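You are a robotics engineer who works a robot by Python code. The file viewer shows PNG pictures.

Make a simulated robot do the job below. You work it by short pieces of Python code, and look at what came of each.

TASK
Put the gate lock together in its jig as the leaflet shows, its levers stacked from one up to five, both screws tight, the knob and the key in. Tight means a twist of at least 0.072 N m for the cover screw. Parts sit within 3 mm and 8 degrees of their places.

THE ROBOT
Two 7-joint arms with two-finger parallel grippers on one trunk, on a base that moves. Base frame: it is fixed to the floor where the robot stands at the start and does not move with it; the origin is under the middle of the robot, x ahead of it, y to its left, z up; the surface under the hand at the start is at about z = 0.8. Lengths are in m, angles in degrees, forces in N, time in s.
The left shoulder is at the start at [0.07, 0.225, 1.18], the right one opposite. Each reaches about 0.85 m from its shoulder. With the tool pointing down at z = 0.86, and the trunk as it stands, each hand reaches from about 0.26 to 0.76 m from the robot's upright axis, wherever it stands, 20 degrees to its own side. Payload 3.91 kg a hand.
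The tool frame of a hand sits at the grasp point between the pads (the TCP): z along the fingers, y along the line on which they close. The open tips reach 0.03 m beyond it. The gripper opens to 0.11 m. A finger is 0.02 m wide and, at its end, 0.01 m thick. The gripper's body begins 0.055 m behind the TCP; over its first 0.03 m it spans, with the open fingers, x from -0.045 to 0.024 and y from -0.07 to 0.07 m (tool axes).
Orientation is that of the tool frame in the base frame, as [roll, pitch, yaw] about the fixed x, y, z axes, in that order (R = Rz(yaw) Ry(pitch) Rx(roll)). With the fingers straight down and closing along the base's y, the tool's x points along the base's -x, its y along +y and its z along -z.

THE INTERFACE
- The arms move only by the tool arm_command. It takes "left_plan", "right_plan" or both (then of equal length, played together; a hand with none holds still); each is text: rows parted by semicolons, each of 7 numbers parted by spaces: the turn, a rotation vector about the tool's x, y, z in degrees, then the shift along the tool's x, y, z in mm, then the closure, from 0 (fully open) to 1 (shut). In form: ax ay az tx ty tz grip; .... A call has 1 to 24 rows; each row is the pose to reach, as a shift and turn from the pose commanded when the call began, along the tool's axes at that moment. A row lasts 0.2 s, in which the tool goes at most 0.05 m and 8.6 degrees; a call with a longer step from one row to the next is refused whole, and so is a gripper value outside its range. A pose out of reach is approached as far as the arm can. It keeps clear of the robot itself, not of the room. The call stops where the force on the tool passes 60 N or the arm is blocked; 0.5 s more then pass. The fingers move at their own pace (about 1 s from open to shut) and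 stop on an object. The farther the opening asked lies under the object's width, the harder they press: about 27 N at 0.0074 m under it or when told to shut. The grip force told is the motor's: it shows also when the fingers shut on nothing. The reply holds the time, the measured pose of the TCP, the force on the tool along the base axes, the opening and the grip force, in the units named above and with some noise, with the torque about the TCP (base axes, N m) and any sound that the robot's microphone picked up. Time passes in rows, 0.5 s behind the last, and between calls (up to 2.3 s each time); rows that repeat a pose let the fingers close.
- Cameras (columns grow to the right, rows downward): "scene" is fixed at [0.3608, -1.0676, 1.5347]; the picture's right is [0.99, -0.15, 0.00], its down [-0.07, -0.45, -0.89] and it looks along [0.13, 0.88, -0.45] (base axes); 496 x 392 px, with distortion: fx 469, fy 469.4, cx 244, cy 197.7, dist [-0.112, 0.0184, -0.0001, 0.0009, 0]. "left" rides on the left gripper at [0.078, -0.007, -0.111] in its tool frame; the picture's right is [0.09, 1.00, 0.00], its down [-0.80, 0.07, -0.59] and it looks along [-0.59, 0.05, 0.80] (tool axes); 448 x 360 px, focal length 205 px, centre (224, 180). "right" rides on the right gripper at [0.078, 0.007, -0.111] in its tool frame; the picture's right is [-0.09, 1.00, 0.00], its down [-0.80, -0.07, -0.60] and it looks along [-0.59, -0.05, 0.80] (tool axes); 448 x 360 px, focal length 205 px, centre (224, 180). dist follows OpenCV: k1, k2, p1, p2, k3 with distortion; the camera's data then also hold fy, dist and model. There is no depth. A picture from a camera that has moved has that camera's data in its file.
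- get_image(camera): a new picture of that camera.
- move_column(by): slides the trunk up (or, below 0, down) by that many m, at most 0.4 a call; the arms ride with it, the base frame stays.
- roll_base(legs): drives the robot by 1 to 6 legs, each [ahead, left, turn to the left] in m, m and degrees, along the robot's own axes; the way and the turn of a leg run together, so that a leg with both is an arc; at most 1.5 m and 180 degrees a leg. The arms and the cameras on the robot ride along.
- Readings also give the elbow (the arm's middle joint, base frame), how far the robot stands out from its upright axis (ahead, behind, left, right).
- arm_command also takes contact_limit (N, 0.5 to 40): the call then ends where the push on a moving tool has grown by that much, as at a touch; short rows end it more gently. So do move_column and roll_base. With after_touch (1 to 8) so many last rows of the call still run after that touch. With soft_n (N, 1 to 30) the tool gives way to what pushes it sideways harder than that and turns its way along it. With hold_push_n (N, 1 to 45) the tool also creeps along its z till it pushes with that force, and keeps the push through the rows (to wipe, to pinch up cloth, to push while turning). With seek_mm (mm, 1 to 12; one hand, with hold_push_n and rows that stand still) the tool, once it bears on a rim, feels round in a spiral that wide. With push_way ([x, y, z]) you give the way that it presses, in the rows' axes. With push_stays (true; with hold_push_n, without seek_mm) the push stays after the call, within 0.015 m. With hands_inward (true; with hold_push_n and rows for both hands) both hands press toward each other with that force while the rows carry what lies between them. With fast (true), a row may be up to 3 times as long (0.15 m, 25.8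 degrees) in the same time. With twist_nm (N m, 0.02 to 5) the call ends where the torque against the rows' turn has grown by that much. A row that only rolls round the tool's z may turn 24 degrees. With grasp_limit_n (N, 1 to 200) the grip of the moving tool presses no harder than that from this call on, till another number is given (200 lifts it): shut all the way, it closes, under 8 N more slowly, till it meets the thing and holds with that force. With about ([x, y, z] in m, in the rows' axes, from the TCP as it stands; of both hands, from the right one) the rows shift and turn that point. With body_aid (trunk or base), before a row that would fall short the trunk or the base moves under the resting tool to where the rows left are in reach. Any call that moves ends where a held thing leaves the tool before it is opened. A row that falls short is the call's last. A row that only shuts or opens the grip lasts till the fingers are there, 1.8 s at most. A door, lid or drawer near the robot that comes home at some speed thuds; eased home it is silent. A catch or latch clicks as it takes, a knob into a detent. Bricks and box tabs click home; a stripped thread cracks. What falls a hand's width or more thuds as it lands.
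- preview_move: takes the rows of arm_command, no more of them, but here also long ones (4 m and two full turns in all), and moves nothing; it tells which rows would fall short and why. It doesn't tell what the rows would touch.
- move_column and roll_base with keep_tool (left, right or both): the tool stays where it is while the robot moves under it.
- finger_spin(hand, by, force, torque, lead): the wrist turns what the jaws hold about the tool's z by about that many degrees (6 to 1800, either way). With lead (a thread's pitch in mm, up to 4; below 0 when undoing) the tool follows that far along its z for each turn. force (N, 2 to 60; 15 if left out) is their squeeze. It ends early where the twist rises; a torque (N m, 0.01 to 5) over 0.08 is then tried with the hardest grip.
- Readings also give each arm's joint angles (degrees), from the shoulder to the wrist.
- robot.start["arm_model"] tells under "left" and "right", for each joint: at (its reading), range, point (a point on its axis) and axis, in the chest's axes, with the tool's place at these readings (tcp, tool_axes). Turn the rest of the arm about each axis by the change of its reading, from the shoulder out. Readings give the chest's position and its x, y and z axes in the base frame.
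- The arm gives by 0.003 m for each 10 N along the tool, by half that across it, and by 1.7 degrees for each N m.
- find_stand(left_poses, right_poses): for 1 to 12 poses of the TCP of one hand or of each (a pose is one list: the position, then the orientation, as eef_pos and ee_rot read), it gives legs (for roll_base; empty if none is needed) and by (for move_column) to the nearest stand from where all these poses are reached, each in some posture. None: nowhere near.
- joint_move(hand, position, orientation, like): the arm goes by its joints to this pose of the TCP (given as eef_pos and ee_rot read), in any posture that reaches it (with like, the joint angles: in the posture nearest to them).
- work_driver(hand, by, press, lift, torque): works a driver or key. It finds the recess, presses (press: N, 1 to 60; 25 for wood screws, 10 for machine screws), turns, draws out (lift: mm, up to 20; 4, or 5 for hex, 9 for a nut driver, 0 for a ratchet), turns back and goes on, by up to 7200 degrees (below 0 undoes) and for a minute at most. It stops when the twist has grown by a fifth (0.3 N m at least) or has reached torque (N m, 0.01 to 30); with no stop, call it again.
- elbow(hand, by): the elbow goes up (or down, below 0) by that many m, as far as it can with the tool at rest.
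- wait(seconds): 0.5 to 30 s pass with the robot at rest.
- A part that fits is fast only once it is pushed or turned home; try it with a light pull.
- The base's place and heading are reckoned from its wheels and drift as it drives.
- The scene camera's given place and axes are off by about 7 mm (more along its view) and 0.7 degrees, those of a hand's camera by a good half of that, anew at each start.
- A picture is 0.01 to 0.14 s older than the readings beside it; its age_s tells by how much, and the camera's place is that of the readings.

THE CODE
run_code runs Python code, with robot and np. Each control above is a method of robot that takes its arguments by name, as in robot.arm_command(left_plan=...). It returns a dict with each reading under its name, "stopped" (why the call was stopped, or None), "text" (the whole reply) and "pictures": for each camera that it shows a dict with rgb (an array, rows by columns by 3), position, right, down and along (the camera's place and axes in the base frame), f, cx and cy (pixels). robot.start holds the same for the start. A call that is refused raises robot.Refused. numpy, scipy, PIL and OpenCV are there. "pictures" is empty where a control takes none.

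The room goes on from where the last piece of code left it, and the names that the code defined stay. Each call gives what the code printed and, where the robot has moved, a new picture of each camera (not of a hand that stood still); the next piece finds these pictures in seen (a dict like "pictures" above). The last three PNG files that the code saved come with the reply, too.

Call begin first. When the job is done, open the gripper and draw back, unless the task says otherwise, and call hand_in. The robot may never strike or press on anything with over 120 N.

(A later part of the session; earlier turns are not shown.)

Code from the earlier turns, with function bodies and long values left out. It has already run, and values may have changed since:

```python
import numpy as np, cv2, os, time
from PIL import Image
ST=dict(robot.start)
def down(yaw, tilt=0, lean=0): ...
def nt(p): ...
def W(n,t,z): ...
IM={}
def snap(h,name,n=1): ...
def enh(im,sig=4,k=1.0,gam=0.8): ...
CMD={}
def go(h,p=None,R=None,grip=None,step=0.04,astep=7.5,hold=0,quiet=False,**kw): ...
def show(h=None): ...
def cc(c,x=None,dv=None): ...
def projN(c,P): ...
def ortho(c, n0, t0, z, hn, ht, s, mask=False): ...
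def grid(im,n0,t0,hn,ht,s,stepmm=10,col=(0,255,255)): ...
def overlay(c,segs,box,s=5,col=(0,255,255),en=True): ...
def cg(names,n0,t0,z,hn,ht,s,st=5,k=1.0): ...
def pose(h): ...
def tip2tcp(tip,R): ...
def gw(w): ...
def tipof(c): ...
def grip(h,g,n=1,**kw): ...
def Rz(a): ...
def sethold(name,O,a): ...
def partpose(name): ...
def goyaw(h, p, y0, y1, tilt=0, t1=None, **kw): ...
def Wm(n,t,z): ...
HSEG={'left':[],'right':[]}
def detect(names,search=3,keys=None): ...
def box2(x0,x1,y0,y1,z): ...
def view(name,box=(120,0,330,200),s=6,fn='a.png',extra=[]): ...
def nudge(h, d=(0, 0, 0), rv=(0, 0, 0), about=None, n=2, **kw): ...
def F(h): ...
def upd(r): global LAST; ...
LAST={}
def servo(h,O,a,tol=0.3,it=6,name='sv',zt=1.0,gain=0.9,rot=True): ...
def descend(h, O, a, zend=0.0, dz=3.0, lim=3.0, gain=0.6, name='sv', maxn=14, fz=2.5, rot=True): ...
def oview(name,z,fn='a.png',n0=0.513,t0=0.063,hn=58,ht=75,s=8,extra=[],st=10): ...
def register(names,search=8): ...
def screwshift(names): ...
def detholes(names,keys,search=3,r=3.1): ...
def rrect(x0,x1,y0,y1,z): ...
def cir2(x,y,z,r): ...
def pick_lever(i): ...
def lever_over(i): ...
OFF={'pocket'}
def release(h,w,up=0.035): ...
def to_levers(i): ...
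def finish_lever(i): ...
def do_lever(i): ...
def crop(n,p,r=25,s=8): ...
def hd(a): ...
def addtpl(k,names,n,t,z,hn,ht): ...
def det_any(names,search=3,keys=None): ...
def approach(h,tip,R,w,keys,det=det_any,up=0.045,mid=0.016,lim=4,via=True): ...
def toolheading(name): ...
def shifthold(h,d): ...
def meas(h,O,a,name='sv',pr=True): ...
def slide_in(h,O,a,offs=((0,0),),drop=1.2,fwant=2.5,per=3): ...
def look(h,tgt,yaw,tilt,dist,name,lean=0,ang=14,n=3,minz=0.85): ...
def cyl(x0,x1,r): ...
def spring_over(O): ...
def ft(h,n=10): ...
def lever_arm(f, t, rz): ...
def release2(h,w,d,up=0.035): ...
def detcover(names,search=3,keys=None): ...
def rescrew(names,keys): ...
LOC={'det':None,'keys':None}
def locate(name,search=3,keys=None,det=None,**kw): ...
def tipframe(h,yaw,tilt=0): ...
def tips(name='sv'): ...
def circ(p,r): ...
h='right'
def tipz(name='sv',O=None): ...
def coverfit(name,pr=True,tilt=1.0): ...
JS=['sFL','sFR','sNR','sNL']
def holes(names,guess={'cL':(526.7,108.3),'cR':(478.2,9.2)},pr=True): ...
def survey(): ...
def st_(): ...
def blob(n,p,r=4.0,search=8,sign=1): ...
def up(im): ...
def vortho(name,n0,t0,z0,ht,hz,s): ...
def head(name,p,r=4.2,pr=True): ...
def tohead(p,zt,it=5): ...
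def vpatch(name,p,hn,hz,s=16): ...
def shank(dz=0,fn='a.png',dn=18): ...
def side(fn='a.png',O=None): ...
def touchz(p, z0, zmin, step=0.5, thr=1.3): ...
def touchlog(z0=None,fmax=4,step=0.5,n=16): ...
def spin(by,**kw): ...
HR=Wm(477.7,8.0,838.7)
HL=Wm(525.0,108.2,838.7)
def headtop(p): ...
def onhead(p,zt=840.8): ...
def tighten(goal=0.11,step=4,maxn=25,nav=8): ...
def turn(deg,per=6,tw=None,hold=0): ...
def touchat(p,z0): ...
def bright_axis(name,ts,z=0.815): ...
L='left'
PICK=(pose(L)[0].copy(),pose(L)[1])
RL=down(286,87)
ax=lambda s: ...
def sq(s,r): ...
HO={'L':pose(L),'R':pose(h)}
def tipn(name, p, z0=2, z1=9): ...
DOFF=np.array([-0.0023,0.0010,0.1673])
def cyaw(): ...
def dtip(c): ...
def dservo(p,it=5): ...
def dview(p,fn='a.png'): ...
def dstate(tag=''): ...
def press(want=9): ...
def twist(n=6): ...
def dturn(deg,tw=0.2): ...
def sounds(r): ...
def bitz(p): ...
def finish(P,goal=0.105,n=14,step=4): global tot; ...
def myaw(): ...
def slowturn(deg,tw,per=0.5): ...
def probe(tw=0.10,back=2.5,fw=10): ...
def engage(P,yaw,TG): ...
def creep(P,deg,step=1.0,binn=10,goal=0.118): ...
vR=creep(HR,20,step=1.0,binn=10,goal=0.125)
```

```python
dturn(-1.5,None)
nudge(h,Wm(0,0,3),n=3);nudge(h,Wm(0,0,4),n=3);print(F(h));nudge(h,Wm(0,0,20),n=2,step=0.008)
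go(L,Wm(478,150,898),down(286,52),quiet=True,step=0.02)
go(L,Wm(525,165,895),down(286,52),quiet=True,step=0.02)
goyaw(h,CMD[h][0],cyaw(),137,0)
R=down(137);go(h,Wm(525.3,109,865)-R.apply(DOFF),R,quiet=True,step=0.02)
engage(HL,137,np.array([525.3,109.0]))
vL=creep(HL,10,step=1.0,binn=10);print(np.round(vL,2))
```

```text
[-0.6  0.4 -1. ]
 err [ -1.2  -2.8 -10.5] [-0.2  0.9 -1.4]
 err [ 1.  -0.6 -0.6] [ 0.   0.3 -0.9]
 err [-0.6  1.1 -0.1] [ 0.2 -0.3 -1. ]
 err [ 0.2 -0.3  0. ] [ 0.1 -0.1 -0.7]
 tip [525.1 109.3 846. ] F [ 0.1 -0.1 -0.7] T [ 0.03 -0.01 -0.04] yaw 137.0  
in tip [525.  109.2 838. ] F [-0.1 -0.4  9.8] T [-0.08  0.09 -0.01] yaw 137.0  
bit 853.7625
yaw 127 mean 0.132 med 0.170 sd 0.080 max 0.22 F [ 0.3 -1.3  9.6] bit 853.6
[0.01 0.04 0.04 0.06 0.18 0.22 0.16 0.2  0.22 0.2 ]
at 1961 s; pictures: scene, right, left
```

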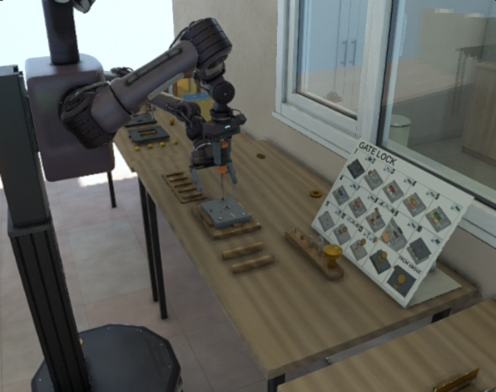

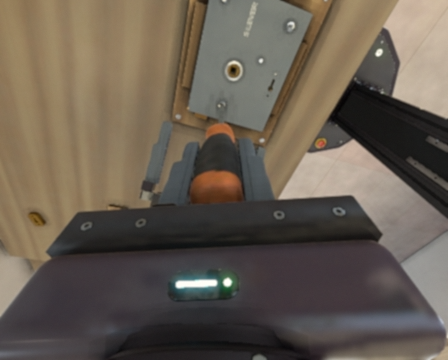

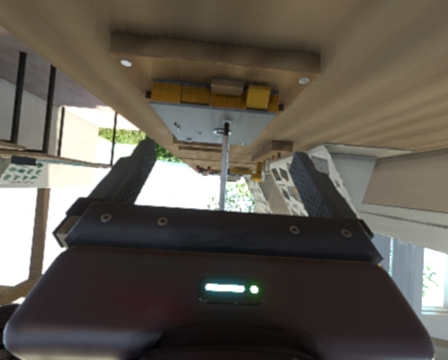

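```python
dturn(-2.5,None)
nudge(h,Wm(0,0,3),n=3);nudge(h,Wm(0,0,4),n=3);print(F(h));nudge(h,Wm(0,0,22),n=2,step=0.008)
go(L,Wm(545,260,915),down(286,55),quiet=True,step=0.03)
go(L,HO['L'][0]+Wm(0,70,0),HO['L'][1],quiet=True)
goyaw(h,CMD[h][0],cyaw(),196,0)
go(h,HO['R'][0]+[0,0,0.008],HO['R'][1],quiet=True,step=0.03)
go(h,HO['R'][0],HO['R'][1],hold=2)
pr_,Rr_=pose(h);pL=pr_+Rr_.apply(HO['rel'][0]);RL_=Rr_*HO['rel'][1]
go(L,pL,RL_,grip=gw(0.05),step=0.012,hold=2,contact_limit=4)
show(h);pr_,Rr_=pose(h);e=pr_+Rr_.apply(HO['rel'][0])-pose(L)[0];print((nt(e)*1000).round(1))
nudge(L,e,n=3);snap(L,'hl2',2);snap(h,'h7',2)
Image.fromarray(np.hstack([overlay('hl',[],(170,80,290,215),4),overlay('hl2',[],(170,80,290,215),4),overlay('h7',[],(160,70,280,205),4)])).save('a.png')
```

```text
[ 0.   0.2 -0.6]
right nt [0.5621 0.1816 1.0234] yaw 196.4 z [-0.002 -0.004 -1.   ] F [-0.1 -0.1 -1.1] T [0.02, -0.02, -0.02] w 0.0288 gf 27.4 q [ 126   -9 -128   81  -51   42    1] | stop None
left nt [0.5607 0.2044 0.9745] yaw 291.5 z [ 0.004 -0.999 -0.052] F [ 0.3 -0.1  0.1] T [-0.05, 0.04, -0.03] w 0.0503 gf 0.1 q [ 52  57 -77  92 -16  52  51] | stop None
right nt [0.5622 0.1816 1.0234] yaw 196.4 z [-0.002 -0.004 -1.   ] F [ 1.   0.9 -1.7] T [0.0, 0.02, -0.02] w 0.0288 gf 26.8 q [ 126   -9 -128   81  -51   42    1] | stop None
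[ 0.4 -1.3  0.7]
at 1976 s; pictures: scene, right, left, a.png
```

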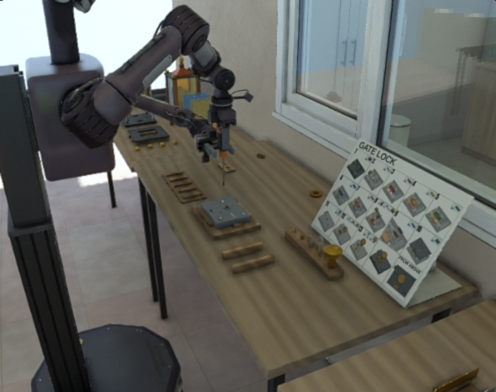

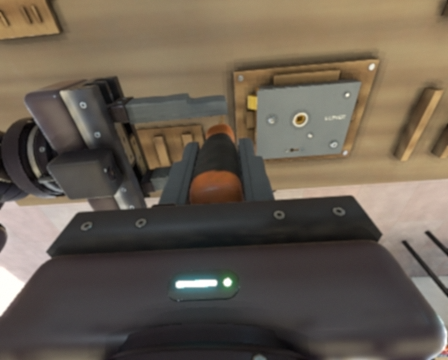

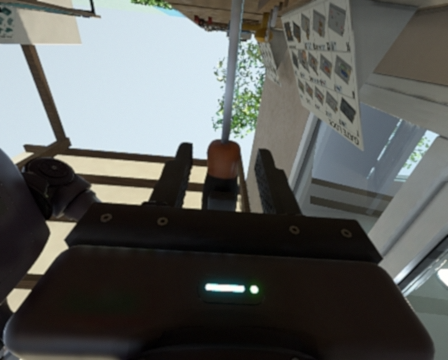

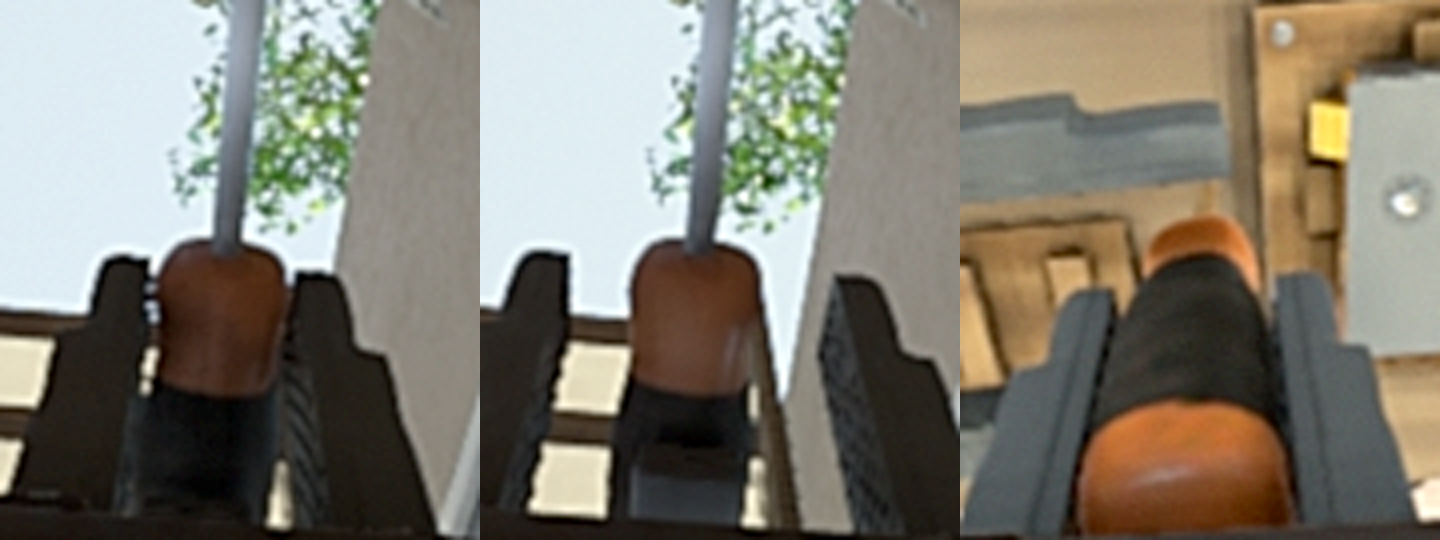

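```python
nudge(L,Wm(-1.2,0,0),n=3)
grip(L,1.0,3,grasp_limit_n=200);show(h)
assert 0.024<ST['left_grip_width']<0.029
grip(h,gw(0.06),3);show(L)
go(h,CMD[h][0]+[0,0,0.085],None,step=0.015,quiet=True,contact_limit=5)
go(h,Wm(540,30,1090),None,quiet=True)
go(L,Wm(575,300,985),RL,step=0.02,quiet=True)
go(L,Wm(590,380,985),down(286,20),step=0.02,astep=6,quiet=True)
go(L,PICK[0]+[0,0,0.06],PICK[1],step=0.02,astep=5,quiet=True)
go(L,PICK[0]+[0,0,0.012],PICK[1],step=0.012,hold=1,contact_limit=4)
go(h,Wm(540,0,950),down(196),quiet=True)
snap(L,'d8',2)
Image.fromarray(np.hstack([overlay(n,[],(120,0,340,215),3) for n in['d7','d8']])).save('a.png')
```

```text
left nt [0.5608 0.2027 0.9747] yaw 295.8 z [ 0.003 -0.999 -0.048] F [2.  1.  0.1] T [-0.02, 0.09, 0.05] w 0.0265 gf 26.9 q [ 52  57 -77  93 -16  52  51] | stop None
right nt [0.5619 0.1814 1.0232] yaw 196.4 z [-0.003 -0.005 -1.   ] F [-2.1 -1.2 -0.8] T [-0.02, 0.0, 0.04] w 0.0288 gf 26.7 q [ 126   -9 -128   81  -51   42    1] | stop None
right nt [0.5618 0.1815 1.0231] yaw 196.4 z [-0.     0.002 -1.   ] F [-0.2  0.6 -0.4] T [-0.04, -0.02, 0.03] w 0.0599 gf 0.1 q [ 126   -8 -128   81  -51   42    1] | stop None
left nt [0.5596 0.2024 0.9747] yaw 295.1 z [ 0.004 -0.999 -0.048] F [ 0.   0.  -0.2] T [0.03, 0.04, 0.02] w 0.0265 gf 26.7 q [ 52  57 -77  93 -16  52  51] | stop None
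left nt [0.5992 0.4004 0.8482] yaw 285.9 z [-0.005  0.    -1.   ] F [-0.9 -0.7 -0.3] T [0.06, 0.0, 0.0] w 0.0265 gf 27.1 q [  89   44 -111   80  -69    3   37] | stop None
at 1996 s; pictures: scene, right, left, a.png
```

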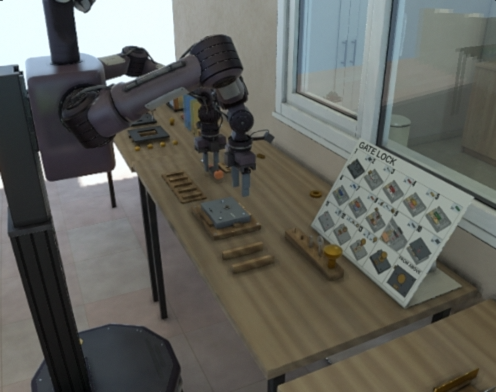

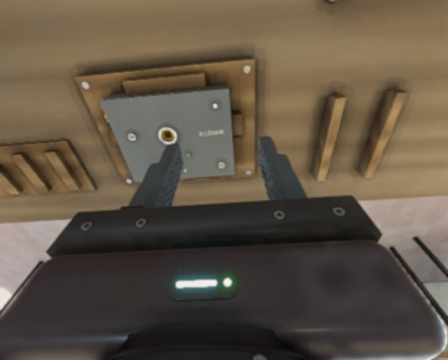

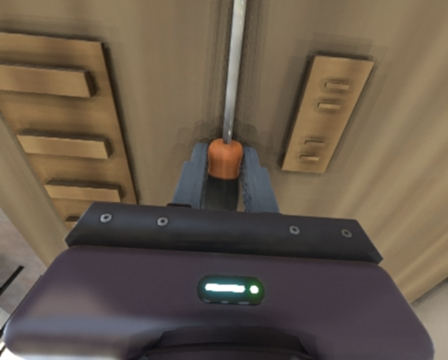

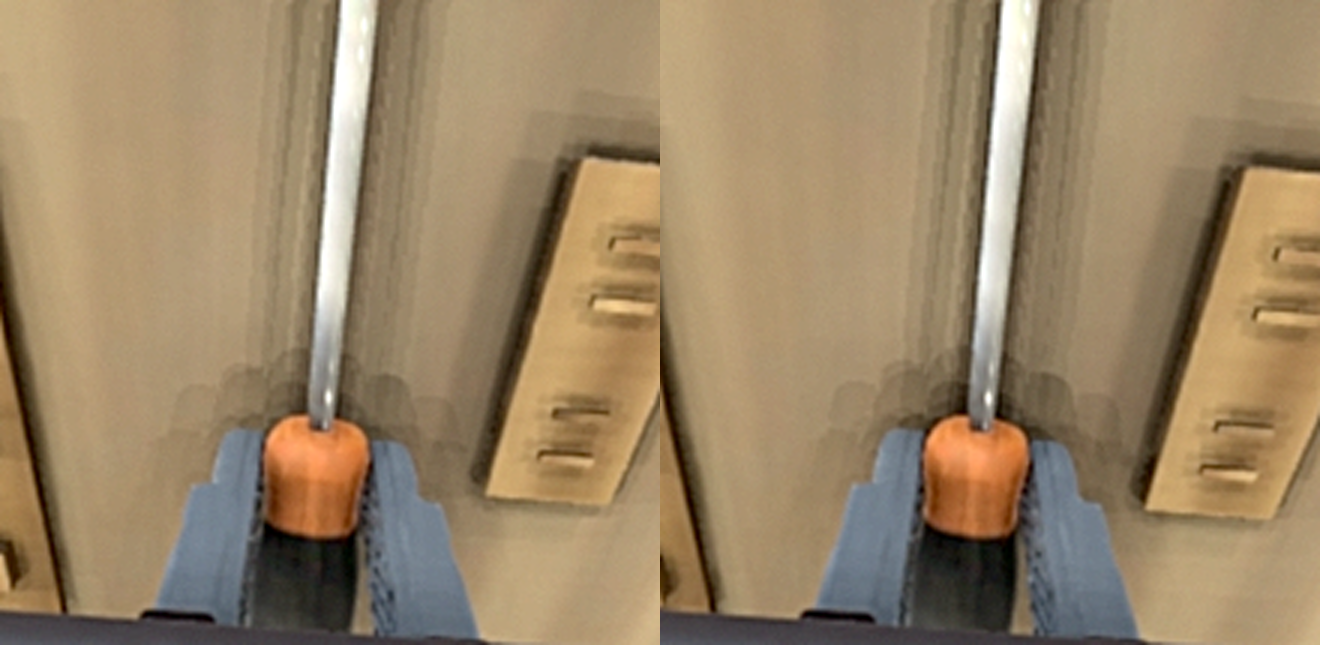

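```python
nudge(L,Wm(0,0,-9),n=3,step=0.003,contact_limit=3)
for i in range(10):
    print(round(pose(L)[0][2]*1000,1),F(L))
    if F(L)[2]>1.0: break
    nudge(L,Wm(0,0,-0.8),n=4)
grip(L,gw(0.034),3);grip(L,gw(0.05),2)
go(L,CMD[L][0]+[0,0,0.07],None,step=0.015,quiet=True)
goyaw(L,Wm(560,380,920),286,196,0);go(L,None,None,grip=0.1,quiet=True,hold=1)
go(h,None,None,grip=0.1,hold=2,quiet=True)
NB=[]
for nm,tg,yaw,tilt,d in [('v1',Wm(523,67,838.7),196,-13.5,0.19),('v2',Wm(472,70,838.7),196,-13.5,0.19),('v3',Wm(500,65,838.7),196,8,0.18),('v4',Wm(500,65,838.7),160,8,0.18),('v5',Wm(500,65,838.7),232,8,0.18)]:
    look(h,tg,yaw,tilt,d,nm,minz=0.85);locate(nm,5,JS);NB.append(nm)
Image.fromarray(cg(NB,0.513,0.061,0.8387,62,76,7,10)).save('a.png')
Image.fromarray(np.hstack([cg(NB[:1],0.523,0.067,0.838,14,14,20,2),cg(NB,0.472,0.070,0.8387,14,20,20,2)])).save('b.png')
```

```text
838.1 [-0.   0.5 -1.2]
836.6 [ 0.2 -0.1 -0.7]
836.3 [ 0.   0.  -0.9]
836.2 [ 0.5 -0.2 -0.8]
834.9 [ 0.3 -0.3 -1.1]
834.9 [0.1 0.6 2.2]
left nt [0.5985 0.3997 0.8334] yaw 285.9 z [-0.005  0.    -1.   ] F [-0.8  0.2  0.1] T [0.03, 0.03, -0.01] w 0.0346 gf 0.1 q [  90   43 -114   80  -66    4   38] | stop None
left nt [0.5986 0.4014 0.8315] yaw 285.9 z [-0.007  0.    -1.   ] F [-0.6  0.6  0.1] T [-0.01, 0.05, 0.03] w 0.0504 gf 0.0 q [  89   43 -114   80  -66    4   38] | stop None
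locate sFL:0.1 sFR:0.0 dv [0.9 1.4 0.3] [ 0.01 -0.01  0.03]
locate sNR:0.0 sNL:0.0 dv [ 1.   0.8 -0.1] [ 0.   -0.   -0.01]
locate sNR:0.0 dv [ 0.2  0.3 -0. ] [ 0. -0.  0.]
locate sFL:0.1 sNR:0.0 sNL:0.1 dv [ 1.7 -0.3  0.3] [-0.    0.   -0.06]
locate sFR:0.1 sNR:0.2 sNL:0.0 dv [ 1.   0.1 -0.6] [0.01 0.   0.02]
at 2018 s; pictures: scene, right, left, a.png, b.png
```

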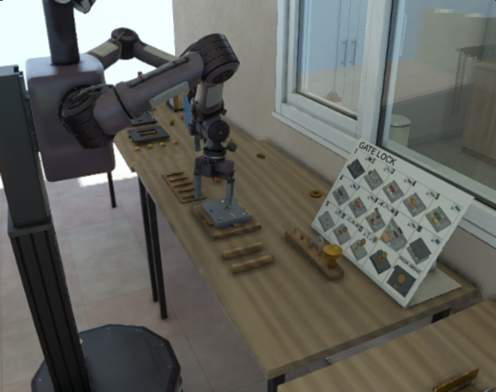

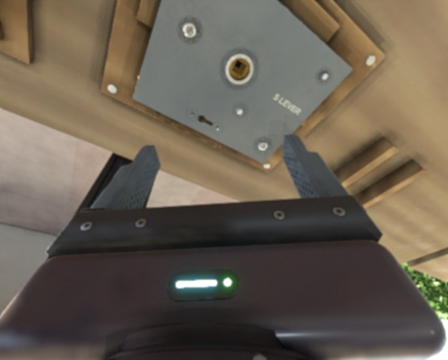

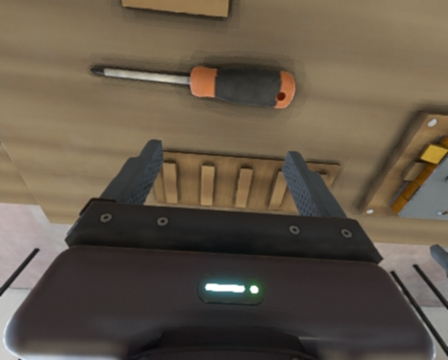

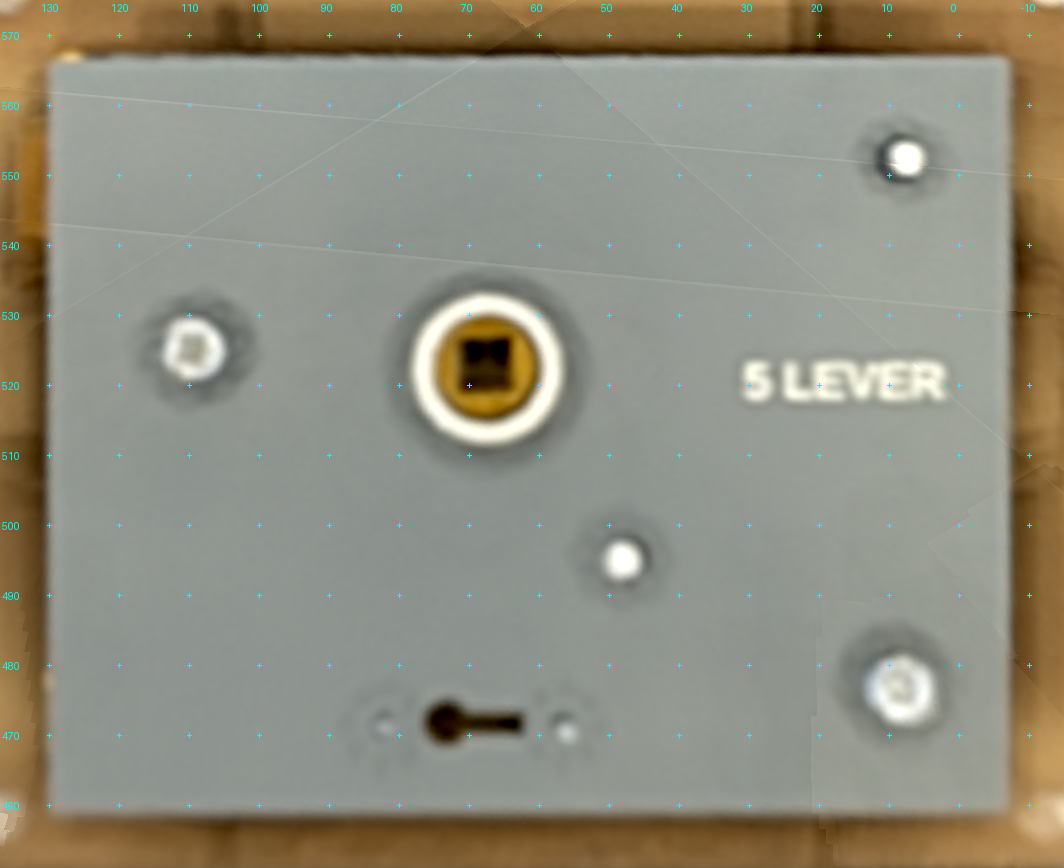

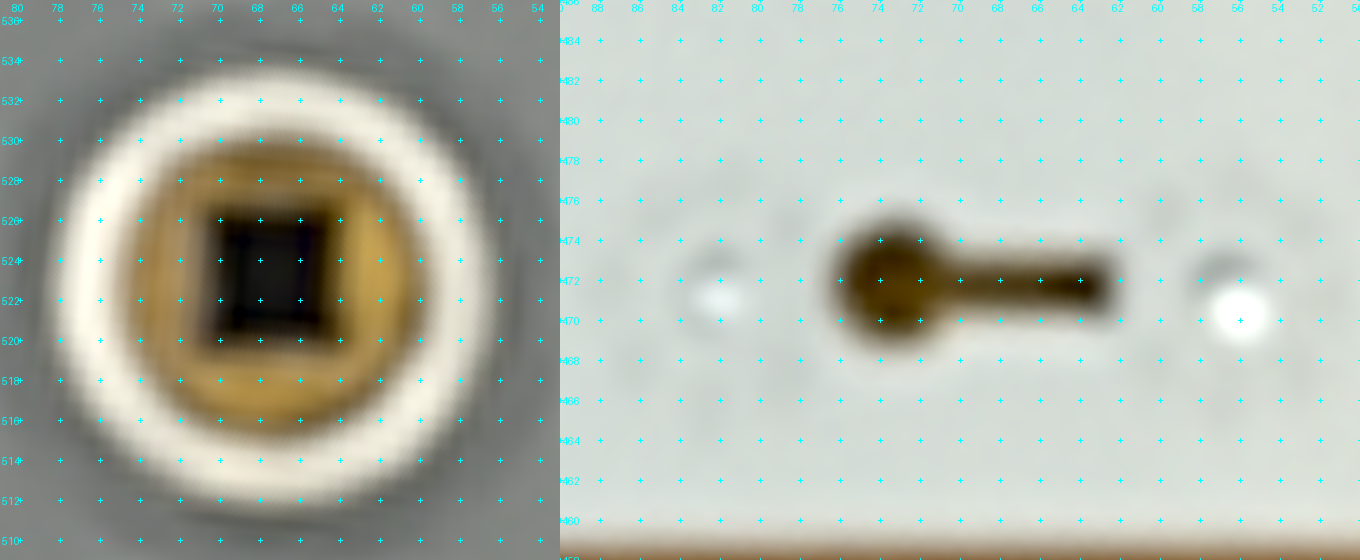

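```python
addtpl('txt',NB,520.2,16.5,838.7,7,17);OFF.discard('txt')
addtpl('kh',NB,471.8,69.5,838.7,5.5,9.5);OFF.discard('kh')
JS=['sFL','sFR','sNR','sNL','txt','kh'];LOC.update(keys=JS)
for n in NB: locate(n,3)
go(h,W(0.60,-0.05,0.93),down(196),grip=gw(0.022),quiet=True)
R=down(196);SP=Wm(653,-212.5,853)
go(h,tip2tcp(SP+[0,0,0.045],R),R,quiet=True,hold=2);snap(h,'p0',3)
go(h,tip2tcp(SP+Wm(-45,0,45),R),R,quiet=True,hold=2);snap(h,'p00',3)
go(h,tip2tcp(SP+[0,0,0.045],R),R,quiet=True)
go(h,tip2tcp(SP+[0,0,0.015],R),R,hold=2,step=0.01);snap(h,'p1',3)
Image.fromarray(np.hstack([np.array(grid(ortho(n,0.655,-0.2125,0.853,18,12,18),0.655,-0.2125,18,12,18,2)) for n in['p0','p00','p1']])).save('a.png')
for n in['p0','p00','p1']: print((nt(cc(n)['position'])*1000).round(1),(nt(tipof(n))*1000).round(1))
```

```text
Traceback (most recent call last):
  File "code113", line 6, in locate
    return _locate(name,search,keys,det=det,**kw)
  File "code56", line 7, in locate
    obs=(det or detect)([name],search=s_,keys=keys)
  File "code44", line 40, in detect
    b=tmatch(c,k,search,m)
  File "code44", line 16, in tmatch
    cor=projN(c,rec(a[0]-a[3],a[0]+a[3],a[1]-a[4],a[1]+a[4],a[2]))
                ~~~^^^^^^^^^^^^^^^^^^^^^^^^^^^^^^^^^^^^^^^^^^^^^^
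TypeError: 'list' object is not callable
at 2018 s; pictures: none, as the robot has not moved
```

```python
def rec(n0,n1,t0,t1,z): return np.array([Wm(a,b,z) for a,b in((n0,t0),(n1,t0),(n1,t1),(n0,t1),(n0,t0))])
for n in NB: locate(n,3)
go(h,W(0.60,-0.05,0.93),down(196),grip=gw(0.022),quiet=True)
R=down(196);SP=Wm(653,-212.5,853)
go(h,tip2tcp(SP+[0,0,0.045],R),R,quiet=True,hold=2);snap(h,'p0',3)
go(h,tip2tcp(SP+Wm(-70,0,45),R),R,quiet=True,hold=2);snap(h,'p00',3)
go(h,tip2tcp(SP+[0,0,0.045],R),R,quiet=True)
go(h,tip2tcp(SP+[0,0,0.015],R),R,hold=2,step=0.01);snap(h,'p1',3)
Image.fromarray(np.hstack([np.array(grid(ortho(n,0.657,-0.2125,0.853,20,12,18),0.657,-0.2125,20,12,18,2)) for n in['p0','p00','p1']])).save('a.png')
for n in['p0','p00','p1']: print((nt(cc(n)['position'])*1000).round(1),(nt(tipof(n))*1000).round(1))
```

```text
locate sFL:0.0 sFR:0.2 txt:0.2 kh:0.1 dv [0.9 1.6 0.3] [-0.01 -0.02  0.  ]
locate sNR:0.4 sNL:0.1 txt:0.3 kh:0.1 dv [1.2 0.7 0.3] [ 0.01 -0.   -0.  ]
locate sNR:0.2 txt:0.1 kh:0.0 dv [-0.1  0.3 -0.2] [ 0.   -0.    0.04]
locate sFL:0.1 sNR:0.0 sNL:0.1 kh:0.1 dv [ 1.7 -0.3  0.3] [-0.01 -0.   -0.06]
locate sFR:0.1 sNR:0.2 sNL:0.0 txt:0.0 kh:0.1 dv [ 1.   0.1 -0.6] [0.01 0.   0.02]
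right nt [ 0.6526 -0.2142  0.8973] yaw 196.2 z [-0.002 -0.    -1.   ] F [ 0.3 -0.3  0.8] T [0.01, 0.03, 0.0] w 0.0218 gf 0.1 q [ 102   37 -127   66  -66   20  -60] | stop None
[ 727.8 -222.8 1040.8] [ 650.3 -213.   898.9]
[ 659.9 -219.7 1039.5] [ 582.2 -209.8  897.6]
[ 729.  -223.  1010.1] [ 651.3 -213.4  868.1]
at 2025 s; pictures: scene, right, a.png
```

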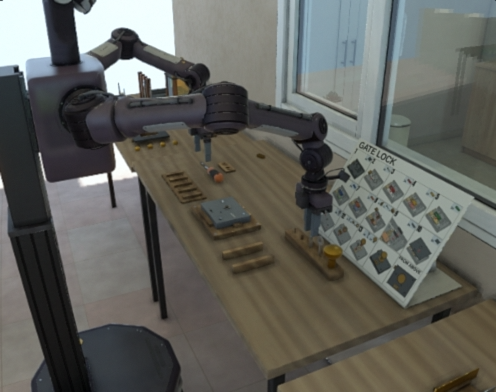

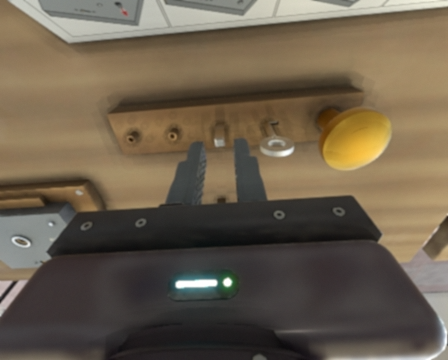

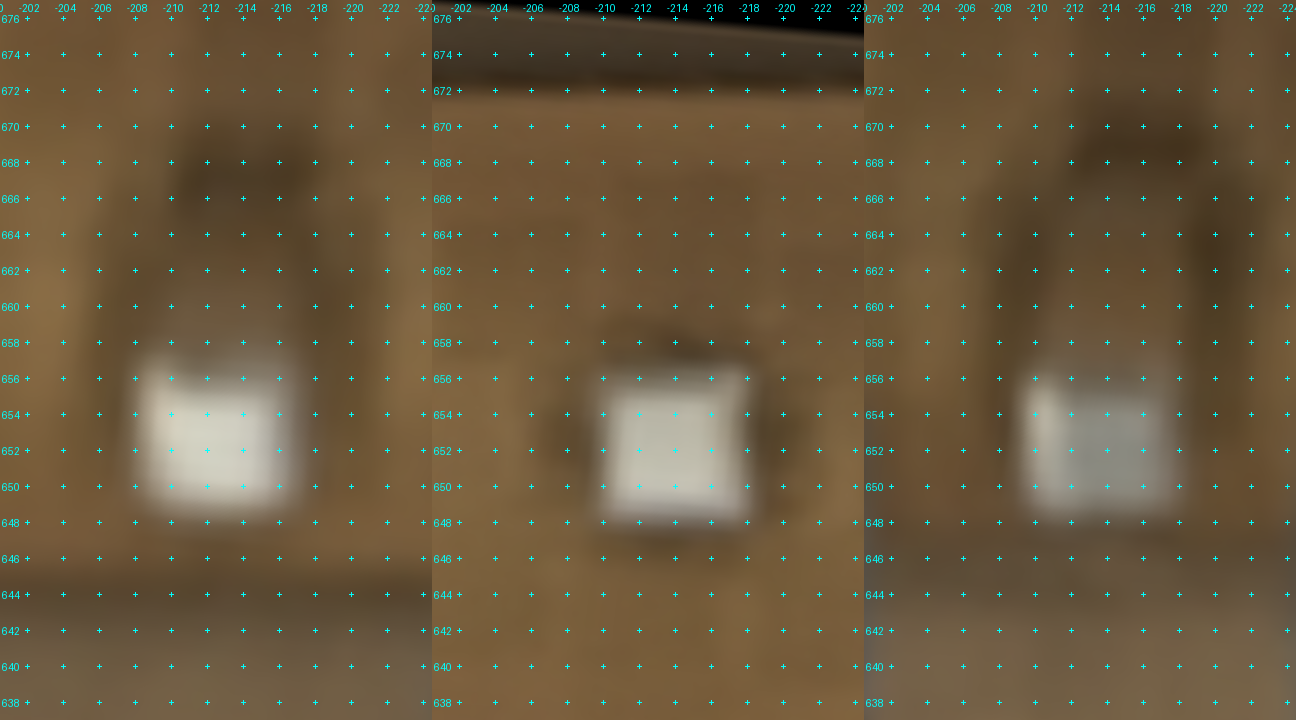

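```python
nudge(h,Wm(0.8,-0.2,-27),n=3,step=0.007,contact_limit=4);snap(h,'p1',3);print((nt(tipof('p1'))*1000).round(1))
grip(h,1.0,3,grasp_limit_n=20);z0=pose(h)[0][2];snap(h,'p2',3)
for i in range(8):
    f=F(h);r=nudge(h,Wm(np.clip(f[0]*0.15,-.4,.4),np.clip(f[1]*0.15,-.4,.4),3),n=3);print(F(h),ST['right_grip_width'])
    assert F(h)[2]>-5
snap(h,'p3',3)
nudge(h,Wm(0,0,15),n=2,step=0.005,contact_limit=4);snap(h,'p4',3)
Image.fromarray(np.hstack([overlay(n,[],(195,105,245,185),9) for n in['p2','p3','p4']])).save('a.png')
```

```text
[ 652.1 -212.8  842. ]
right nt [ 0.6528 -0.2136  0.8712] yaw 195.7 z [ 0.002  0.002 -1.   ] F [0.2 0.  1. ] T [-0.01, 0.01, -0.04] w 0.0071 gf 23.1 q [  98   36 -127   64  -63   19  -59] | stop None
[-0.4 -0.1 -0.2] 0.0071
[-1.  -0.6 -0.5] 0.0071
[ 0.5 -1.7 -0.5] 0.0071
[ 0.2 -2.4 -0.8] 0.0071
[ 0.6 -2.1 -0.5] 0.0071
[-0.1 -0.4  0.1] 0.0071
[0.2 0.3 0. ] 0.0071
[0.1 0.1 0.1] 0.0071
at 2035 s; pictures: scene, right, a.png
```

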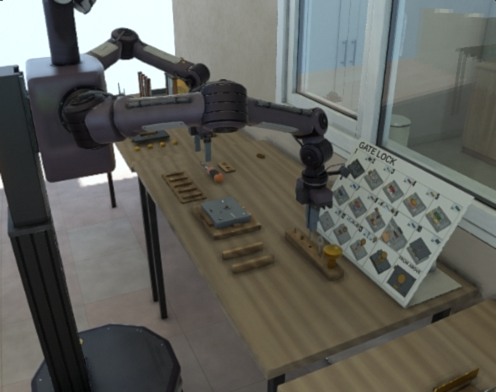

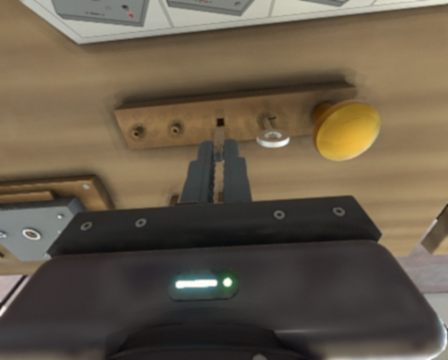

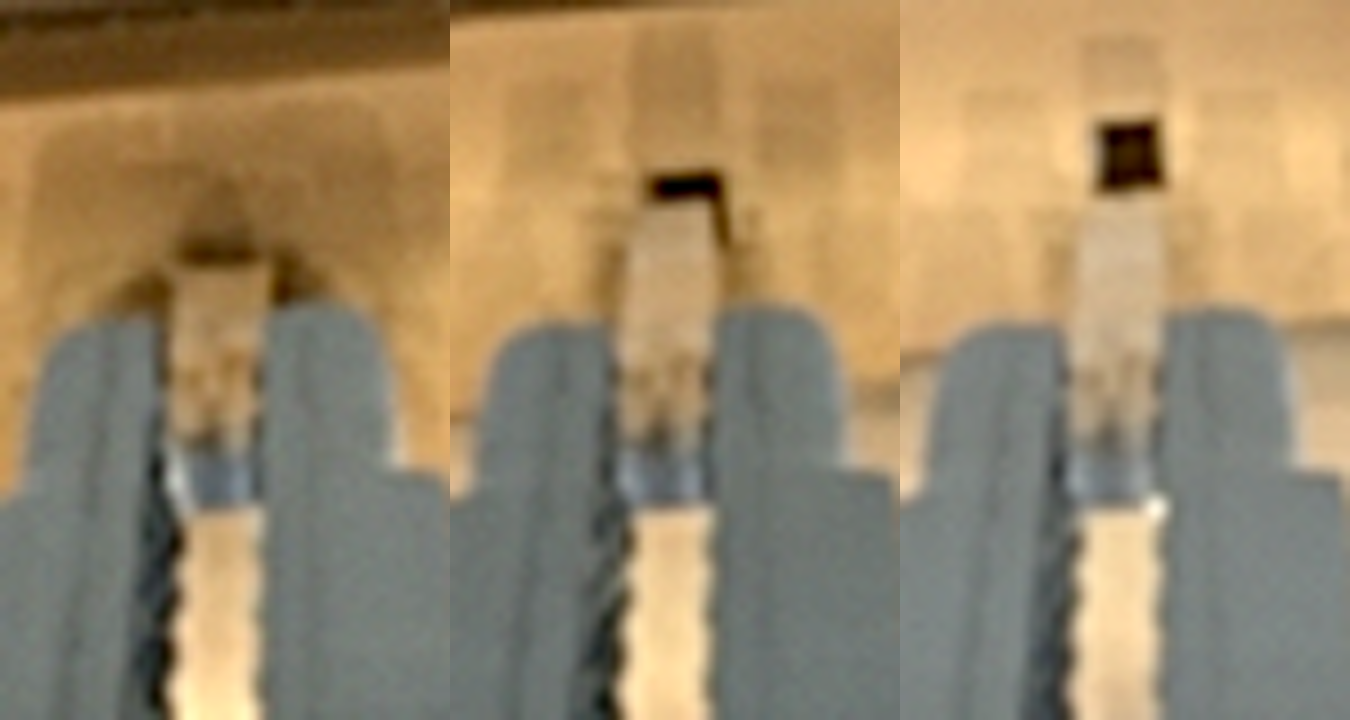

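```python
FO=Wm(523.0,67.4,838)
go(h,Wm(652,-213,940),R,quiet=True)
go(h,Wm(523,67.4,940),down(197.5),quiet=True,hold=1)
goyaw(L,Wm(530,330,930),196,286,0)
go(L,Wm(523,250,900),down(286,52),grip=0,quiet=True)
go(L,Wm(523,165,890),down(286,52),step=0.02,contact_limit=5,hold=1,quiet=True)
def sidepart(zc,hn,hz,s,fn='a.png',dn=0):
    snap(L,'l1',5);locate('l1',5,JS[:4],pr=True);snap(h,'sv',3);c=locate('sv',5,pr=True)
    tp=tipof(c);uv=vpatch('l1',tp+[0,0,zc/1000],hn,hz,s);a=enh(cv2.remap(IM['l1']['rgb'],uv[...,0],uv[...,1],cv2.INTER_CUBIC),0.7*s,0.7).copy()
    for n_ in range(-10,11,2):
        for z_ in range(-70,20,5):
            y=int((hz+zc-z_)*s)
            if 0<=y<a.shape[0]: cv2.circle(a,(int((hn+n_)*s),y),2 if n_==0 else 1,(0,255,255),-1)
    for z_ in range(-70,20,10): cv2.putText(a,str(z_),(2,int((hz+zc-z_)*s)+4),0,0.45,(0,255,255),1)
    print('tip',(nt(tp)*1000).round(1),'axis',nt(c['M'][:,2]).round(4));return a
a=sidepart(-18,14,26,18)
Image.fromarray(a).save('a.png')
```

```text
locate sFL:0.1 sNL:0.2 dv [-1.  -0.7 -0.2] [ 0.   -0.02 -0.04]
locate sFL:0.3 sFR:0.4 sNR:0.7 sNL:0.0 txt:0.1 dv [-0.5  1.7 -0.6] [-0.01  0.01 -0.08]
tip [523.5  65.1 910.7] axis [ 0.0028 -0.0002 -1.    ]
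at 2047 s; pictures: scene, right, left, a.png
```

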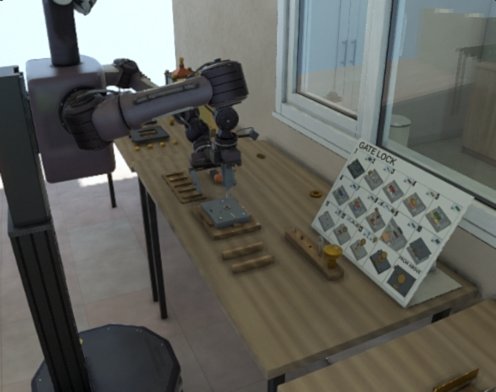

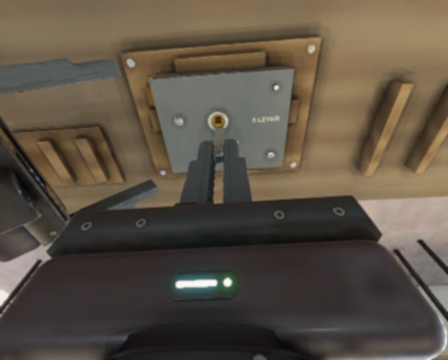

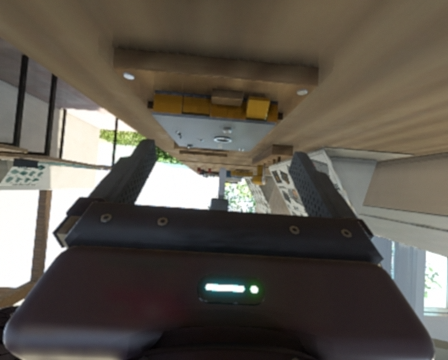

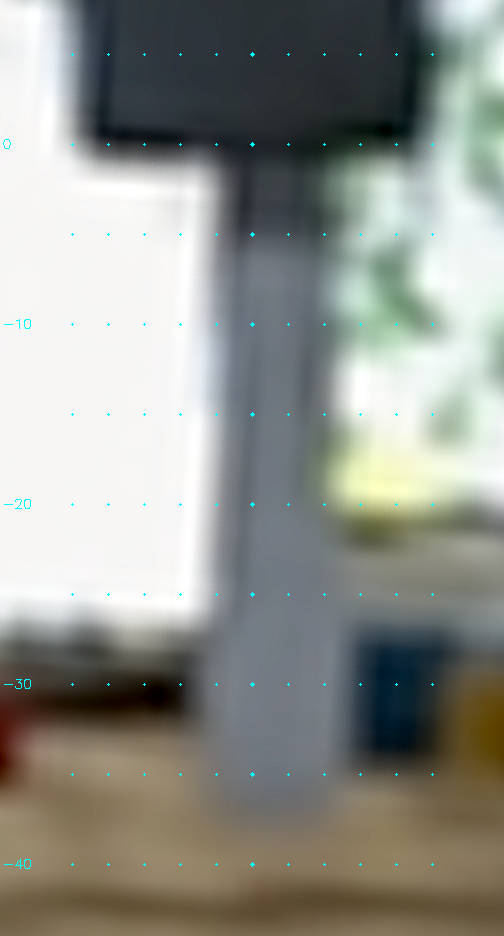

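```python
tp=tipof('sv');c=cc('sv');ya=np.degrees(np.arctan2(-c['M'][1,0],-c['M'][0,0]))%360-196;print(ya)
sethold('sv',tp+Wm(1.1,0,-38.3),ya);HSEG[h]=[]
nudge(h,Wm(0,0,-20),n=1)
en=servo(h,FO+[0,0,0.006],1.5,tol=0.3,it=5,gain=0.7)
a=sidepart(-36,14,14,22)
c=cc('sv');pp,RR=partpose('sv');u,v=projN(c,FO).round().astype(int)
sqr=[pp+RR.apply([x*0.004,y*0.004,0]) for x,y in[(1,1),(1,-1),(-1,-1),(-1,1),(1,1)]]
b=overlay(c,[sqr],(u-14,v-10,u+14,v+18),22)
Image.fromarray(np.hstack([a,b])).save('a.png');print(nt(FO-pp)*1000)
```

```text
1.079729925832737
held at [ 1.   0.  68.3]
locate sFL:0.2 sFR:0.2 sNR:0.2 sNL:0.1 txt:0.1 dv [-1.1  0.1 -0.3] [-0.01  0.01 -0.02]
 err [-0.45  0.79 -9.27] rot [ 0.01 -0.05  0.28] F [-0.  -0.5 -0.9]
 err [-1.11 -1.15  0.53] rot [ 0.09 -0.05 -0.18] F [-0.3  0.1  0.1]
 err [-0.17 -0.83  0.5 ] rot [ 0.1  -0.05 -0.2 ] F [ 0.2  0.5 -0.4]
 err [-0.08 -0.94  0.14] rot [-0.32  0.02  0.24] F [-0.7 -0.3 -0.4]
 err [ 0.22 -0.98  0.35] rot [ 0.18 -0.16 -0.03] F [ 0.6  0.3 -0.6]
locate sFL:0.1 sNL:0.1 dv [-0.6 -0.5  0.1] [ 0.   -0.02 -0.04]
locate sFL:0.2 sFR:0.1 sNR:0.4 sNL:0.1 txt:0.2 dv [-0.4  0.7 -0.4] [ 0.01  0.   -0.09]
tip [521.8  68.5 881.9] axis [-0.0008 -0.0025 -1.    ]
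[ 0.2229 -0.9763 -5.6383]
at 2050 s; pictures: scene, right, a.png
```

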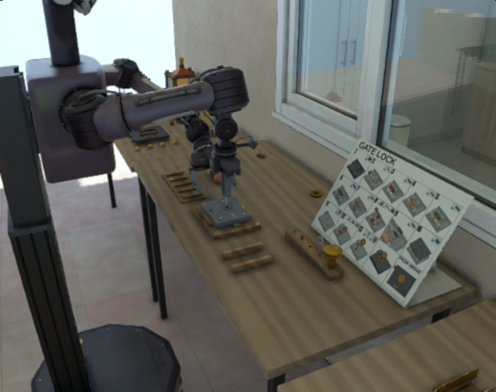

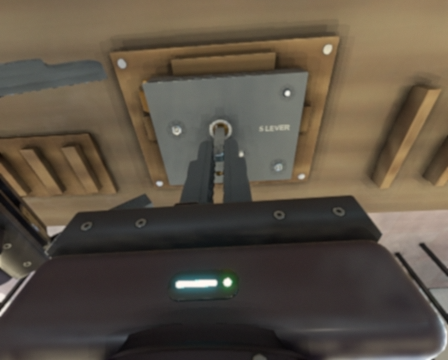

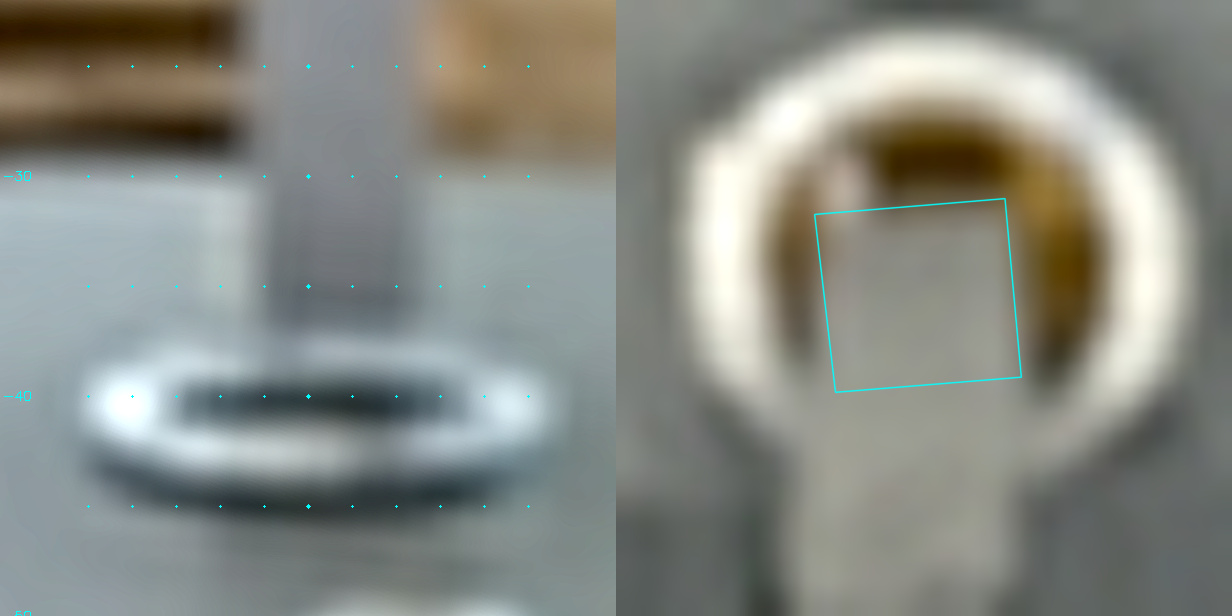

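```python
for i in range(5):
    en=meas(h,FO,1.5)
    if np.abs(en[:2]).max()<0.3: break
    nudge(h,Wm(en[0]*0.7,en[1]*0.7,0),n=4)
en=descend(h,FO,1.5,zend=-5,dz=1.2,lim=2.5,gain=0.5,fz=1.5,rot=False,maxn=12)
```

```text
left 5.7 err [ 0.22 -0.98] rot [ 0.2 -0.2 -0. ] F [ 0.6  0.3 -0.6] T [0.03 0.02 0.  ] 
 left 5.7 err [-0.18 -0.23] rot [ 0.2 -0.2 -0.2] F [-0.2 -0.  -0.3] T [-0.02 -0.02  0.01] 
 left 5.7 err [-0.18 -0.23] rot [ 0.23 -0.17 -0.17] F [-0.2 -0.  -0.3] T [-0.02 -0.02  0.01] 
 left 3.4 err [ 0.77 -0.03] rot [ 0.23 -0.14 -0.16] F [ 0.  -0.2 -0.4] T [-0.   -0.01  0.01] 
 left 2.6 err [0.05 0.54] rot [ 0.23 -0.16 -0.13] F [ 0.4  0.2 -0.6] T [ 0.02 -0.01  0.02] 
 left 1.4 err [-0.04 -0.25] rot [ 0.25 -0.15 -0.12] F [ 0.1 -0.2 -0.2] T [0.01 0.03 0.02] 
 left 0.4 err [ 0.47 -0.19] rot [ 0.25 -0.16 -0.13] F [-0.   0.5 -0.3] T [0.01 0.03 0.01] 
 left -0.6 err [ 0.88 -0.06] rot [ 0.25 -0.18 -0.17] F [ 0.1  0.4 -0.4] T [-0.02  0.03 -0.02] 
 left -1.9 err [-0.06 -0.23] rot [ 0.23 -0.2  -0.1 ] F [-0.  -0.2 -0.3] T [0.   0.01 0.04] 
 left -3.1 err [ 0.16 -0.97] rot [ 0.25 -0.24 -0.14] F [-0.4  0.5 -0.1] T [-0.01  0.03 -0.01] 
 left -4.6 err [0.26 0.26] rot [ 0.22 -0.3  -0.16] F [-0.6  0.2  0.4] T [0.   0.08 0.  ] 
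 left -4.5 err [0.22 0.21] rot [ 0.23 -0.31 -0.15] F [-1.4 -0.2  0.5] T [-0.01  0.08  0.01] 
 left -5.5 err [ 0.31 -0.45] rot [ 0.18 -0.2  -0.12] F [-0.6  0.1  0.4] T [-0.04  0.06 -0.04]
at 2059 s; pictures: scene, right
```

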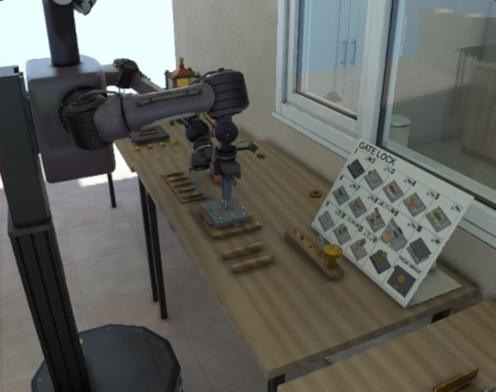

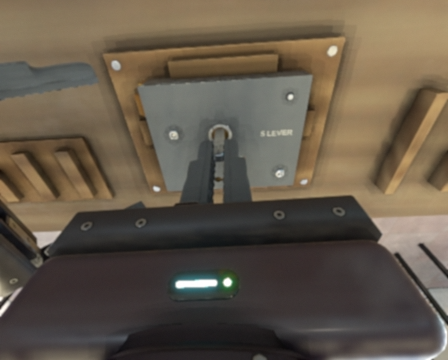

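```python
def sink(O,a,maxd,step=1.5,fz=3.0,n=22):
    for i in range(n):
        f=F(h);en=meas(h,O,a)
        if f[2]>fz or -en[2]<-maxd: break
        nudge(h,Wm(np.clip(f[0]*0.15,-.4,.4),np.clip(f[1]*0.15,-.4,.4),-step if f[2]<1.2 else -0.5),n=4)
    return en
en=sink(FO,1.5,24)
```

```text
left -5.5 err [ 0.3  -0.45] rot [ 0.2 -0.2 -0.1] F [-0.6  0.1  0.4] T [-0.04  0.06 -0.04] 
 left -6.4 err [0.21 0.08] rot [ 0.2 -0.3 -0.2] F [-1.5  0.4  0.3] T [0.01 0.09 0.03] 
 left -7.4 err [0.36 0.16] rot [ 0.2 -0.2 -0.1] F [ 0.2  0.1 -0.3] T [ 0.03  0.   -0.02] 
 left -8.9 err [0.22 0.21] rot [ 0.2  0.2 -0.1] F [-0.3  0.7  0.2] T [ 0.07 -0.    0.01] 
 left -10.5 err [0.55 0.44] rot [ 0.2  0.2 -0.1] F [-0.1  0.9 -0.2] T [-0.03  0.01 -0.01] 
 left -12.5 err [0.25 0.43] rot [ 0.1  0.1 -0.2] F [-0.4  1.2 -0.3] T [0.12 0.05 0.06] 
 left -15.2 err [0.21 0.47] rot [-0.   0.1 -0.1] F [-0.4  2.4  0.5] T [ 0.2  -0.    0.01] 
 left -15.9 err [0.19 0.49] rot [ 0.1  0.1 -0.1] F [-0.7  2.4  0.6] T [0.09 0.08 0.  ] 
 left -17.0 err [0.21 0.51] rot [ 0.2  0.  -0.2] F [-1.8  1.8  0.7] T [ 0.12  0.07 -0.01] 
 left -18.7 err [0.13 0.16] rot [ 0.3  0.2 -0.1] F [-1.   0.1  0.4] T [0.01 0.06 0.01] 
 left -19.3 err [0.24 0.3 ] rot [ 0.4  0.  -0.1] F [-2.7 -0.4  0.9] T [-0.03  0.12  0.02] 
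 left -19.3 err [0.14 0.31] rot [ 0.2  0.3 -0.1] F [-0.7 -0.1  4.2] T [0.02 0.09 0.  ]
at 2069 s; pictures: scene, right
```

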